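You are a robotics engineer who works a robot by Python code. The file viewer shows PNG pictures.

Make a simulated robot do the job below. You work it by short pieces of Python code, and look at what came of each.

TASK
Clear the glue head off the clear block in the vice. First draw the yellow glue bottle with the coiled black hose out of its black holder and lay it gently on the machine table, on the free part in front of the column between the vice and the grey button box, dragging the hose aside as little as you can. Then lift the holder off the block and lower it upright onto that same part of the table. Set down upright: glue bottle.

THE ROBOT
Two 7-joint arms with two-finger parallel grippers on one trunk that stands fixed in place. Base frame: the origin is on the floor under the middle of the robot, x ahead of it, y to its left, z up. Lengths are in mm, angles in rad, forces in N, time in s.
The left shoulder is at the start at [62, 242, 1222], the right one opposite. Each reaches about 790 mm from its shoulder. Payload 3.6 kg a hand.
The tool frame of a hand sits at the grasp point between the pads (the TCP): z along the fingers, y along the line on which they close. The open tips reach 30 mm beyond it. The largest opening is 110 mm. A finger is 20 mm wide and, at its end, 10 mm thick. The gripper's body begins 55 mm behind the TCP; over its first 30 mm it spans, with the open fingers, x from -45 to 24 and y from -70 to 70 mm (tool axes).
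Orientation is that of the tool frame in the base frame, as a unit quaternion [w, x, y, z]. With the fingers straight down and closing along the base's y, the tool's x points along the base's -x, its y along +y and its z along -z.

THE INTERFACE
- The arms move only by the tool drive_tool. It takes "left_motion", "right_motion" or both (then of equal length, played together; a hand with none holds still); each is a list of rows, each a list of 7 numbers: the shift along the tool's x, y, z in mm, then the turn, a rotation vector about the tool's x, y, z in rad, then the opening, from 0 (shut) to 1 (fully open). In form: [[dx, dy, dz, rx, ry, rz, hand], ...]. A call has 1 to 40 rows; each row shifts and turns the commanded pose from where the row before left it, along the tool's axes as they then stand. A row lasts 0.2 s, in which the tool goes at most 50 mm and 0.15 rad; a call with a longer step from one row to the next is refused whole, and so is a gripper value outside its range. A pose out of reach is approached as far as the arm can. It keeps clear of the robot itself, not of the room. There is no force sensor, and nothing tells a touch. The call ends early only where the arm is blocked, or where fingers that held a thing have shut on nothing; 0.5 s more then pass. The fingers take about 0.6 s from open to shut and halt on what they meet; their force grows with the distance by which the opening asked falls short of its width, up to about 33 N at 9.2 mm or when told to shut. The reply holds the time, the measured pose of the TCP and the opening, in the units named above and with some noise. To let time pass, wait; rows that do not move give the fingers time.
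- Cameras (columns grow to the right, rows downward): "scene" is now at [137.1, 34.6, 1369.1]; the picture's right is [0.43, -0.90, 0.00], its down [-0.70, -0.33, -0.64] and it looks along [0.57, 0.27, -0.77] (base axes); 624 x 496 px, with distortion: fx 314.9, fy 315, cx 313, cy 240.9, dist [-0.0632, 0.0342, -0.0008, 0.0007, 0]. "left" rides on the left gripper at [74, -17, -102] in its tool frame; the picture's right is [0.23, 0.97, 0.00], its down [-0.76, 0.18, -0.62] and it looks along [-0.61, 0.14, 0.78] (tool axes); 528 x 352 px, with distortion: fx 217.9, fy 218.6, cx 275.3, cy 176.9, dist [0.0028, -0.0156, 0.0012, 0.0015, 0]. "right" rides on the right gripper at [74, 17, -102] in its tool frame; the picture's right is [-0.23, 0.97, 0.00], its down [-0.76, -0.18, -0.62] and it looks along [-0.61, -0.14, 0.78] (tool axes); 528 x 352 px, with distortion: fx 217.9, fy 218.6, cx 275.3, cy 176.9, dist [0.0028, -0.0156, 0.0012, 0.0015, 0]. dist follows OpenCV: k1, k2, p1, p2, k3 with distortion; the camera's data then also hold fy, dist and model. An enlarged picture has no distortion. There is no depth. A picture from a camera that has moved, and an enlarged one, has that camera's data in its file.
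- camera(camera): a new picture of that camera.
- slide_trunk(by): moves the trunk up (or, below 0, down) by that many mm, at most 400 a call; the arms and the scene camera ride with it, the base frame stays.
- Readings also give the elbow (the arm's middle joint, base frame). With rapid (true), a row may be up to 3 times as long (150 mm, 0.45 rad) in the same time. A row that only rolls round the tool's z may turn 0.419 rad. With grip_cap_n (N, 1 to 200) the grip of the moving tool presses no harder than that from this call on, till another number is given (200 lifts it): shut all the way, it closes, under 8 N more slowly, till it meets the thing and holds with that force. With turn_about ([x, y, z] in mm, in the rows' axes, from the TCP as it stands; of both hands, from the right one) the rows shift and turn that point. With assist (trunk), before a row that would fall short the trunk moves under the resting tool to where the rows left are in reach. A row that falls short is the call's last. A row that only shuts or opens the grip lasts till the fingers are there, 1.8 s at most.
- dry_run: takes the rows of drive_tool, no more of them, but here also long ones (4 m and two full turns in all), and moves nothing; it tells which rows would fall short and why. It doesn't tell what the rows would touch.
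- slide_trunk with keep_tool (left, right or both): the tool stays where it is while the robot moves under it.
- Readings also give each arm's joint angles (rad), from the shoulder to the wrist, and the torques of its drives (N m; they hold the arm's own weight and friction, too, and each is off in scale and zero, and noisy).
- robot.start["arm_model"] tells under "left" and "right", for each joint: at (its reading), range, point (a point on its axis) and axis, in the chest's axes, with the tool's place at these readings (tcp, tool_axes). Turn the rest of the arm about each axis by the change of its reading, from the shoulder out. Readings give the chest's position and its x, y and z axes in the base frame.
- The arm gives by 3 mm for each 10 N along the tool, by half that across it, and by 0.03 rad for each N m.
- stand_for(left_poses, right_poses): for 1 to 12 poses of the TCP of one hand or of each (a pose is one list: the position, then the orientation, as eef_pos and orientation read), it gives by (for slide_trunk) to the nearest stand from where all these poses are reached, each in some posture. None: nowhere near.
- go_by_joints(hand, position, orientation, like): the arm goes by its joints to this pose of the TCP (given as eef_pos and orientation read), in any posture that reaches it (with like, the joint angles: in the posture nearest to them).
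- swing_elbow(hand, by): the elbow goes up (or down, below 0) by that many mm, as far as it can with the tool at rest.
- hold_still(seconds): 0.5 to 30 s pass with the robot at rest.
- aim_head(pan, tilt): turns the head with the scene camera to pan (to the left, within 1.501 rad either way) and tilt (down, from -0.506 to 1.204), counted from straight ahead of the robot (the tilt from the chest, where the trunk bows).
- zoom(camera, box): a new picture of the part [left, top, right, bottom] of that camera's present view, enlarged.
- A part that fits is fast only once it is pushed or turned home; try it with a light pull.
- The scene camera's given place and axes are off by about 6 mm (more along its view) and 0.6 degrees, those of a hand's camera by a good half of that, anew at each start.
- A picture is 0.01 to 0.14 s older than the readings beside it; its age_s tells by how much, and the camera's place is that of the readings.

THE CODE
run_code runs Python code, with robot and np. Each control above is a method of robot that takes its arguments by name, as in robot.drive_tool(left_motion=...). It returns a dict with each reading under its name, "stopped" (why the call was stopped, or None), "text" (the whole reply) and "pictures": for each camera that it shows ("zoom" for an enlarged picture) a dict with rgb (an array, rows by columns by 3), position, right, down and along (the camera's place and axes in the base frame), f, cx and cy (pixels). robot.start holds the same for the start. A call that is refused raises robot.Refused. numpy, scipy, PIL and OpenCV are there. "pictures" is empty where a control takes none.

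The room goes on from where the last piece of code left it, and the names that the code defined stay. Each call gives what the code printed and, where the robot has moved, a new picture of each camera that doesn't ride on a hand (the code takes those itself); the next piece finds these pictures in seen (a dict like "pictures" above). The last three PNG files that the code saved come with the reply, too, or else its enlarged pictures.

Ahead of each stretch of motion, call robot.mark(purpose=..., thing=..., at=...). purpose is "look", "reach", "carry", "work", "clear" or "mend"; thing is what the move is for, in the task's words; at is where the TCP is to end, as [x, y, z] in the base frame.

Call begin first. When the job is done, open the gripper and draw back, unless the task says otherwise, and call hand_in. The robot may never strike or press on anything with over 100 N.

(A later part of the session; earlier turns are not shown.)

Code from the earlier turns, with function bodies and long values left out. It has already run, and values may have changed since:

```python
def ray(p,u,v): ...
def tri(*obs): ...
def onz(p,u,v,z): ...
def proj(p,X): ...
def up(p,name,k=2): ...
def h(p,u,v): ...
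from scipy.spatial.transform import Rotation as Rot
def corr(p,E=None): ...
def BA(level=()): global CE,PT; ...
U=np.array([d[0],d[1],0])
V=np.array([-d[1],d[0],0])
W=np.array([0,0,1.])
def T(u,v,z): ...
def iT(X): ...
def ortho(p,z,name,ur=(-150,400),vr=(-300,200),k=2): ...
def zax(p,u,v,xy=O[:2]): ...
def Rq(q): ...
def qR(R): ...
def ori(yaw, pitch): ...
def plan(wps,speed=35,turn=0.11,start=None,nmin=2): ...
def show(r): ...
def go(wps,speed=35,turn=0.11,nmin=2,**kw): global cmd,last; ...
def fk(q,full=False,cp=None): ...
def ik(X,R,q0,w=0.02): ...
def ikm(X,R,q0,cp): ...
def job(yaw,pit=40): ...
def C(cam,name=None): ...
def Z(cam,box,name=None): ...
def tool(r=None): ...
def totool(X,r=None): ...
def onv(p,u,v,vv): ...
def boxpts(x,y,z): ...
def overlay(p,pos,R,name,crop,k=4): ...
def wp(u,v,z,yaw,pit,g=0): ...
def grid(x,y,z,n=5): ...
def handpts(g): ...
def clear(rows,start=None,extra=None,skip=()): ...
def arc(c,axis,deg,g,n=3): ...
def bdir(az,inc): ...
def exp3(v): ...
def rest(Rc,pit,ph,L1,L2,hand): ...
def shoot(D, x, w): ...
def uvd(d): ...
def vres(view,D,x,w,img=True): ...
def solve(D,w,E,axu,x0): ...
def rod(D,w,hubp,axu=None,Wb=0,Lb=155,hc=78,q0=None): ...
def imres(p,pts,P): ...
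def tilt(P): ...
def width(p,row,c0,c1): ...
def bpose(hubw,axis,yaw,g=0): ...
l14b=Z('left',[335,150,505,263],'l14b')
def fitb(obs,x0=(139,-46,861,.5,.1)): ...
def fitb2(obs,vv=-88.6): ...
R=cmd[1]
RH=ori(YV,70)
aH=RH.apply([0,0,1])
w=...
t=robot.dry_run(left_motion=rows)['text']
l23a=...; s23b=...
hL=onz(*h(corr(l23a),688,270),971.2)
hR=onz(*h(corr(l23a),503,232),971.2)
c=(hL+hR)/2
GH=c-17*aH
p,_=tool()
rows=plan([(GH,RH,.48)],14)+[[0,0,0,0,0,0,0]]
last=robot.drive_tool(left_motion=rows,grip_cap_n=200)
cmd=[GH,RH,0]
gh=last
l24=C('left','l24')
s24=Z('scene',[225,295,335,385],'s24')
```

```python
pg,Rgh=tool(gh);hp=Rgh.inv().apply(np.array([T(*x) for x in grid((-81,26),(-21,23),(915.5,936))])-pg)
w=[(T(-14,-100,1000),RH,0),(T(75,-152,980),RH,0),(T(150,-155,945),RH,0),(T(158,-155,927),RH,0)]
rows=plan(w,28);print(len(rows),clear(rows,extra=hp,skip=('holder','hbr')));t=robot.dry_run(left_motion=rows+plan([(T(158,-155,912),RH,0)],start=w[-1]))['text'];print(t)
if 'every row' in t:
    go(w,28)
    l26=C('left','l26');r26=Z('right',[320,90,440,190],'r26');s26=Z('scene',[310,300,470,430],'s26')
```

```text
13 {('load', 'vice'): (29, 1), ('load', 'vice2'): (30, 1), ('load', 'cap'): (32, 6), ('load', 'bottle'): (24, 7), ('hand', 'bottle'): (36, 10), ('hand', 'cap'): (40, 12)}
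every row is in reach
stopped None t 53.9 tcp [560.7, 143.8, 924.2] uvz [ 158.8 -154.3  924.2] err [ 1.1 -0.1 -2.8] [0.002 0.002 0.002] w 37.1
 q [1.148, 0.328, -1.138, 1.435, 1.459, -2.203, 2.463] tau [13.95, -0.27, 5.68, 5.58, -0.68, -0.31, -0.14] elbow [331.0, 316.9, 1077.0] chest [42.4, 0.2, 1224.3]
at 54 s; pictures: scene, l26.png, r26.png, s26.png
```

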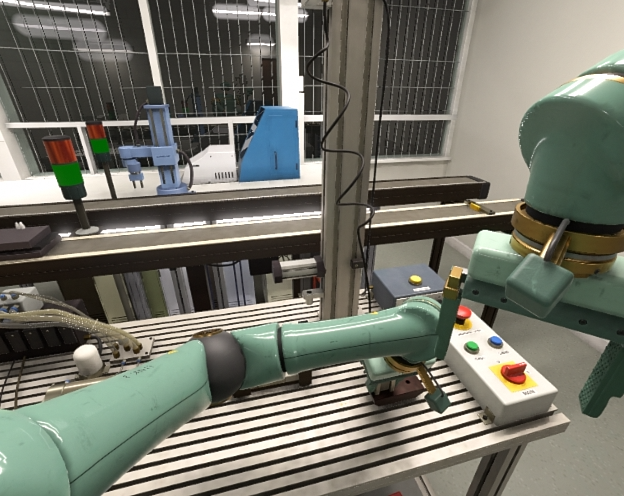

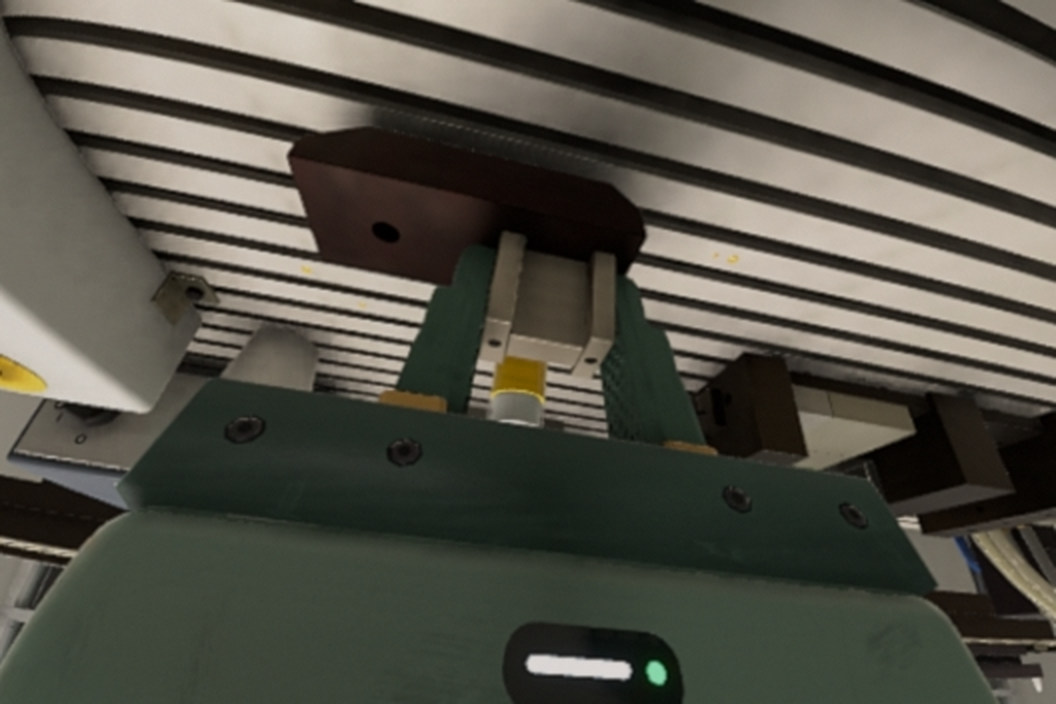

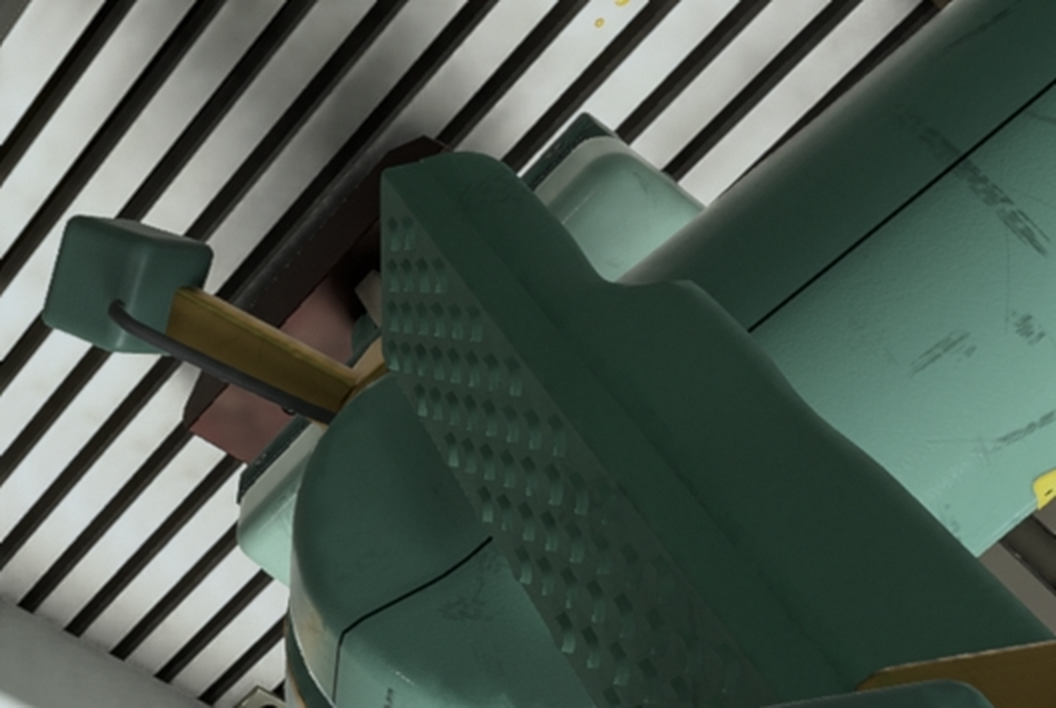

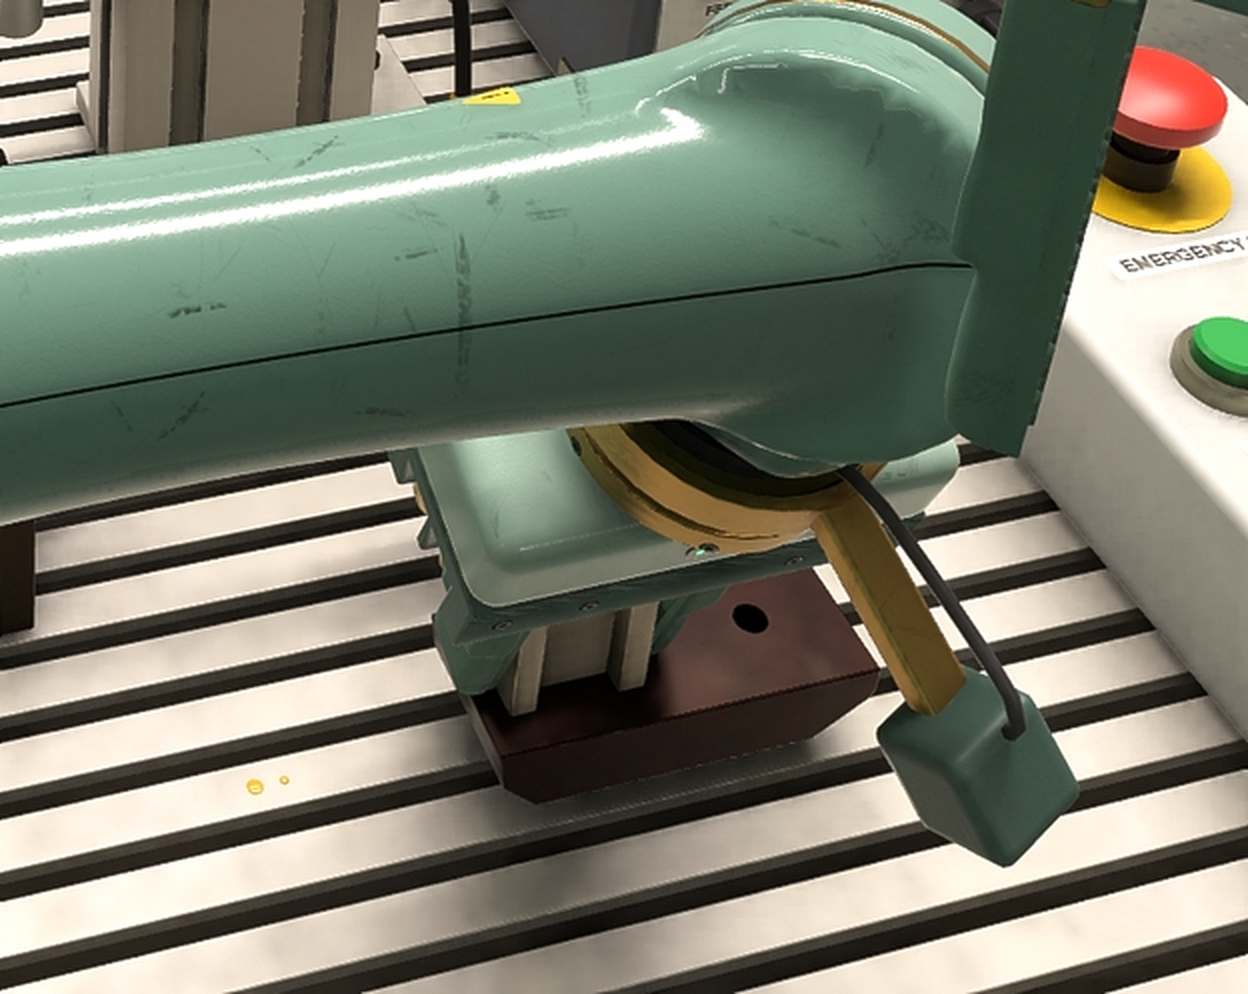

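```python
go([(T(158,-155,913.6),RH,0)],speed=3.5)
s27=Z('scene',[350,360,440,430],'s27');l27=C('left','l27')
w=[(cmd[0]+48*W-6*V,RH,.65),(T(90,-165,1010),RH,.8),(T(-40,-150,1090),ori(25,78),1.)]
rows=plan(w,35,start=(cmd[0],RH,.55));print(clear(rows,skip=('holder','hbr')),robot.dry_run(left_motion=rows)['text'])
```

```text
stopped None t 55.1 tcp [561.0, 146.2, 913.1] uvz [ 157.3 -152.4  913.1] err [ 1.4  2.3 -0.5] [-0.001 -0.002  0.001] w 37.1
 q [1.129, 0.328, -1.143, 1.428, 1.417, -2.164, 2.44] tau [13.08, -1.71, 4.69, 4.42, -0.3, -0.05, -0.09] elbow [326.5, 312.7, 1073.0] chest [42.1, 0.3, 1224.4]
{('hand', 'bottle'): (40, 0), ('hand', 'cap'): (42, 0)} every row is in reach
at 55 s; pictures: scene, s27.png, l27.png
```

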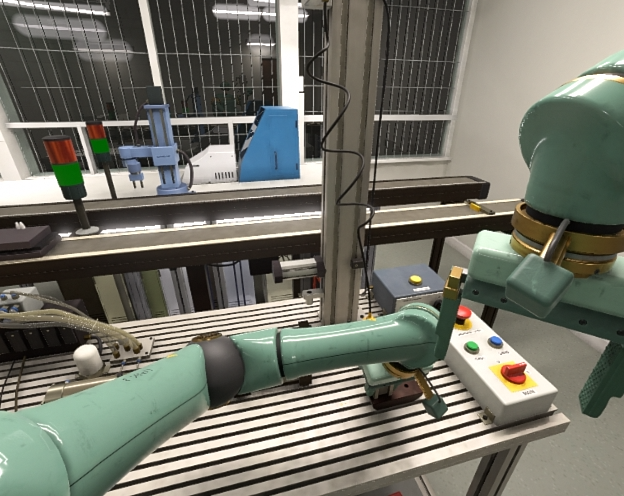

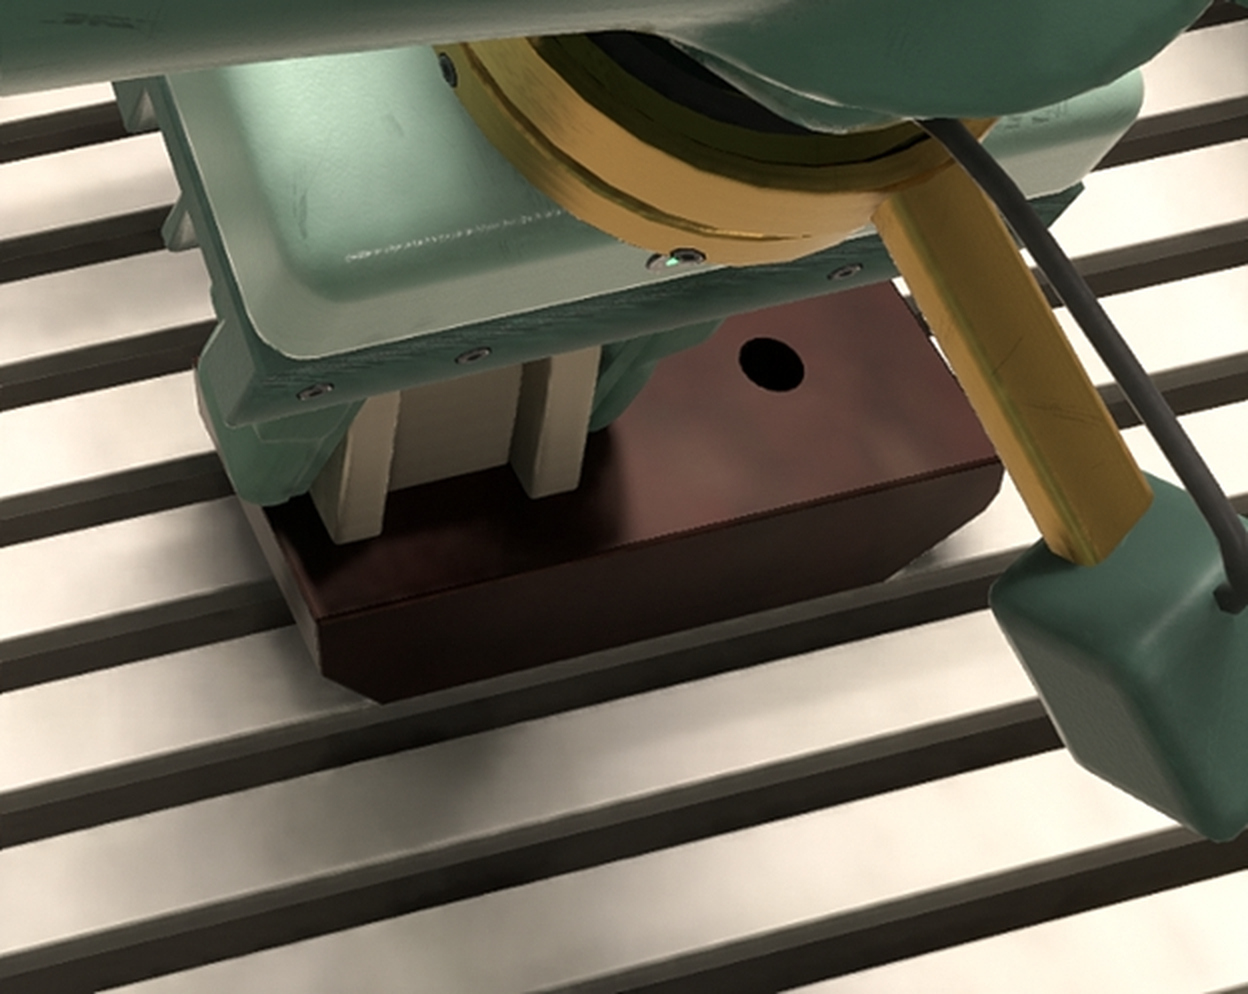

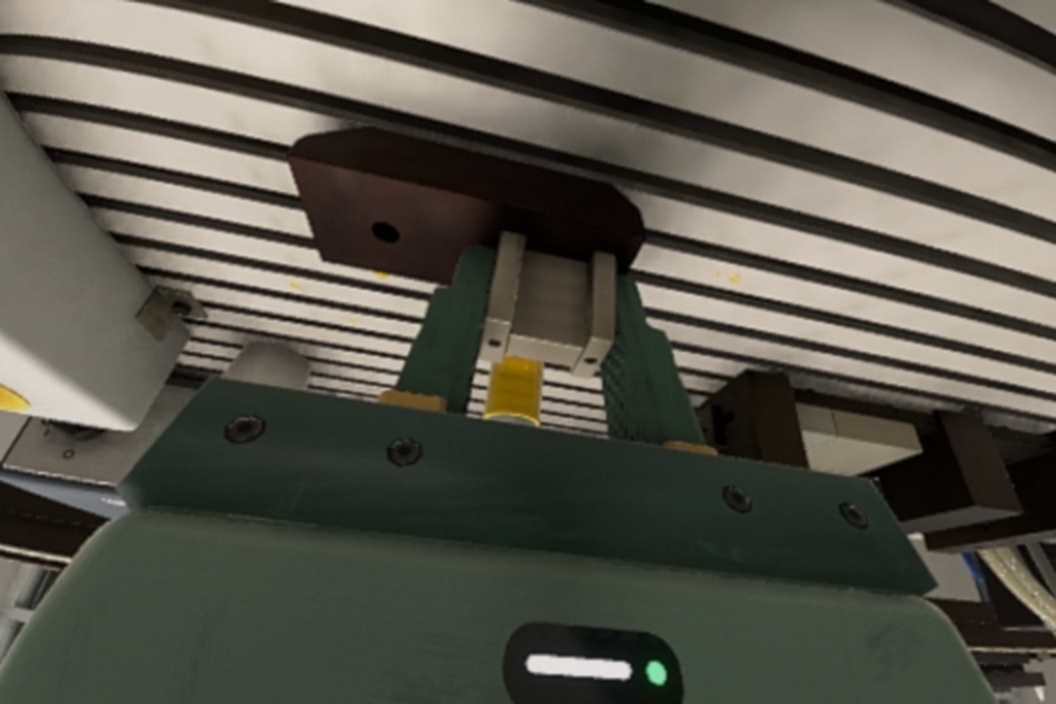

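```python
robot.mark(purpose='clear',thing='black holder',at=[float(x) for x in w[-1][0]])
last=robot.drive_tool(left_motion=[[0,0,0,0,0,0,.55]]+rows);cmd=list(w[-1]);show(last)
s28=Z('scene',[300,300,460,428],'s28');s28b=Z('scene',[300,290,450,410]);s28c=Z('scene',[200,200,570,490],'s28c');r28=Z('right',[300,20,528,200],'r28')
def capc(p):
    a_=p['rgb'].astype(int)[80:165,245:335];m=(a_[...,0]>110)&(a_[...,2]<50)&(a_[...,0]>a_[...,1]);return np.argwhere(m).mean(0).round(1)
print(capc(s23b),capc(s28b))
```

```text
stopped None t 58.0 tcp [423.7, 286.4, 1088.1] uvz [ -38.9 -150.1 1088.1] err [ 0.7 -0.8 -1.9] [ 0.001  0.    -0.002] w 107.6
 q [1.426, 1.059, -1.07, 2.175, 2.276, -2.349, 2.337] tau [9.36, 1.48, 5.11, 0.55, -0.11, -0.25, -0.07] elbow [233.6, 502.8, 1188.5] chest [43.1, 0.4, 1222.8]
[54.7 42.5] [54.4 42.1]
at 58 s; pictures: scene, s28.png, s28c.png, r28.png
```

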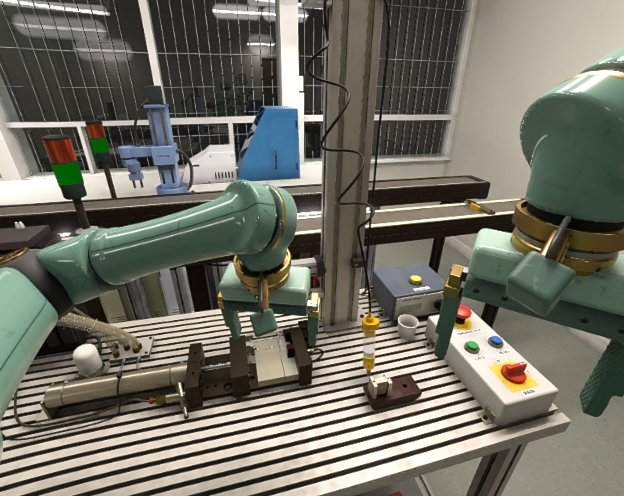

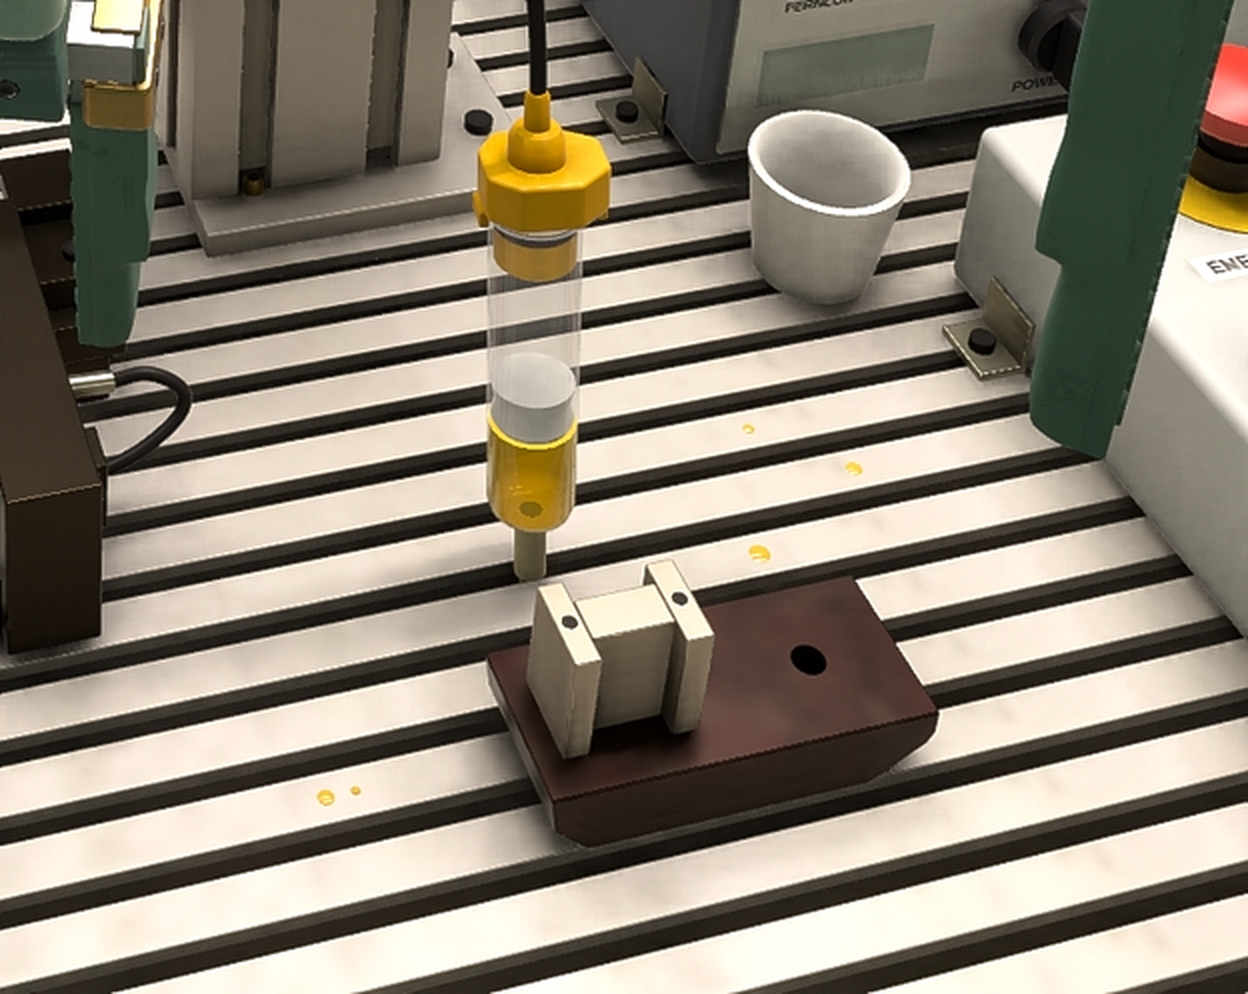

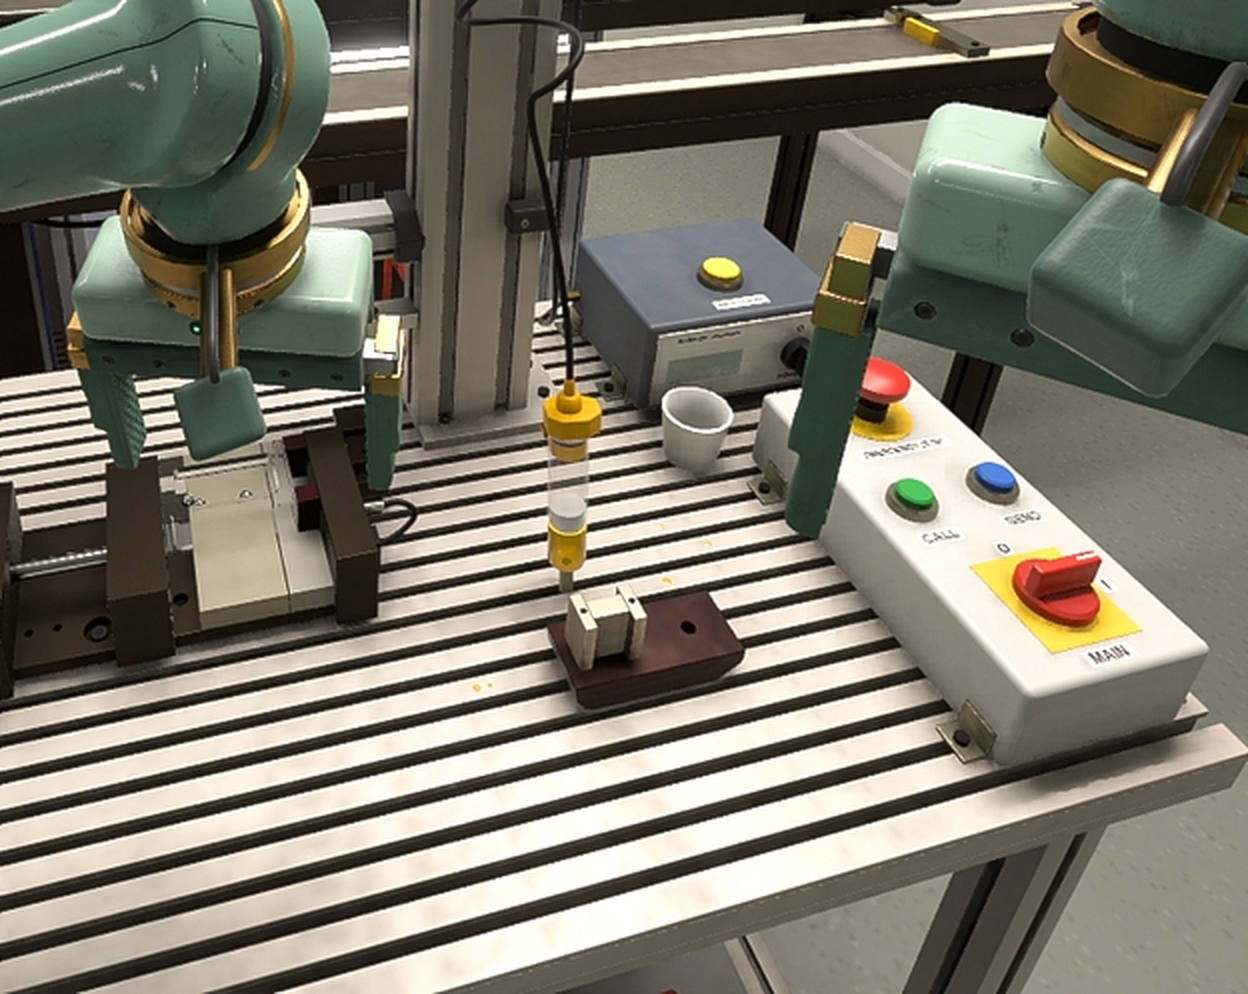

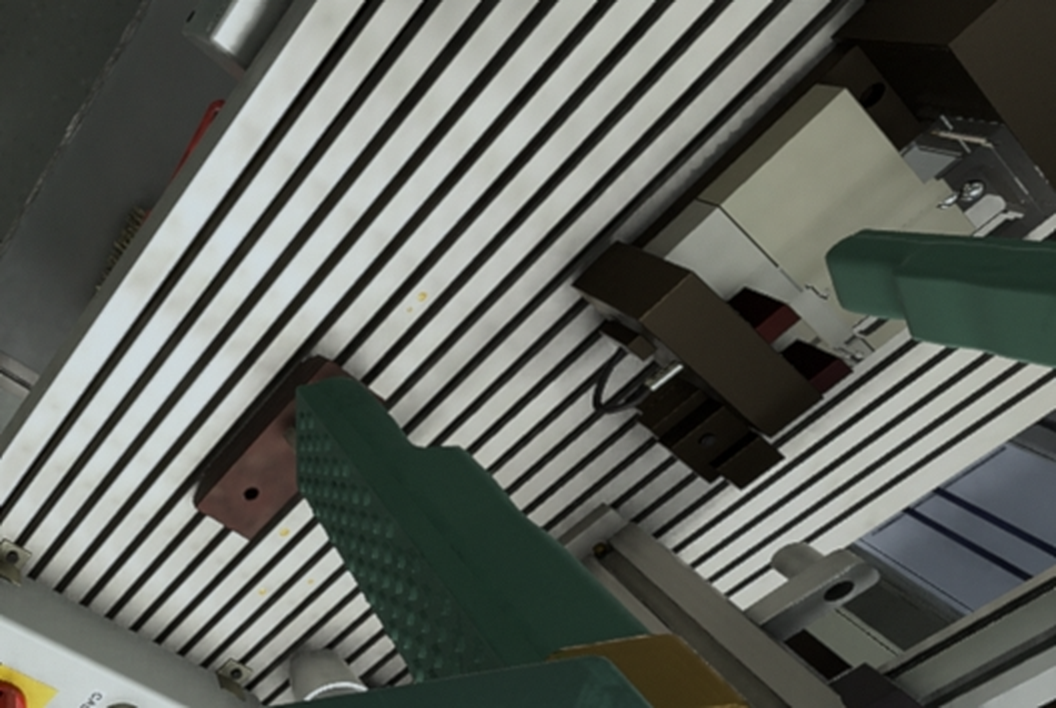

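Request:
hand_in()

```text
Handed in.
```

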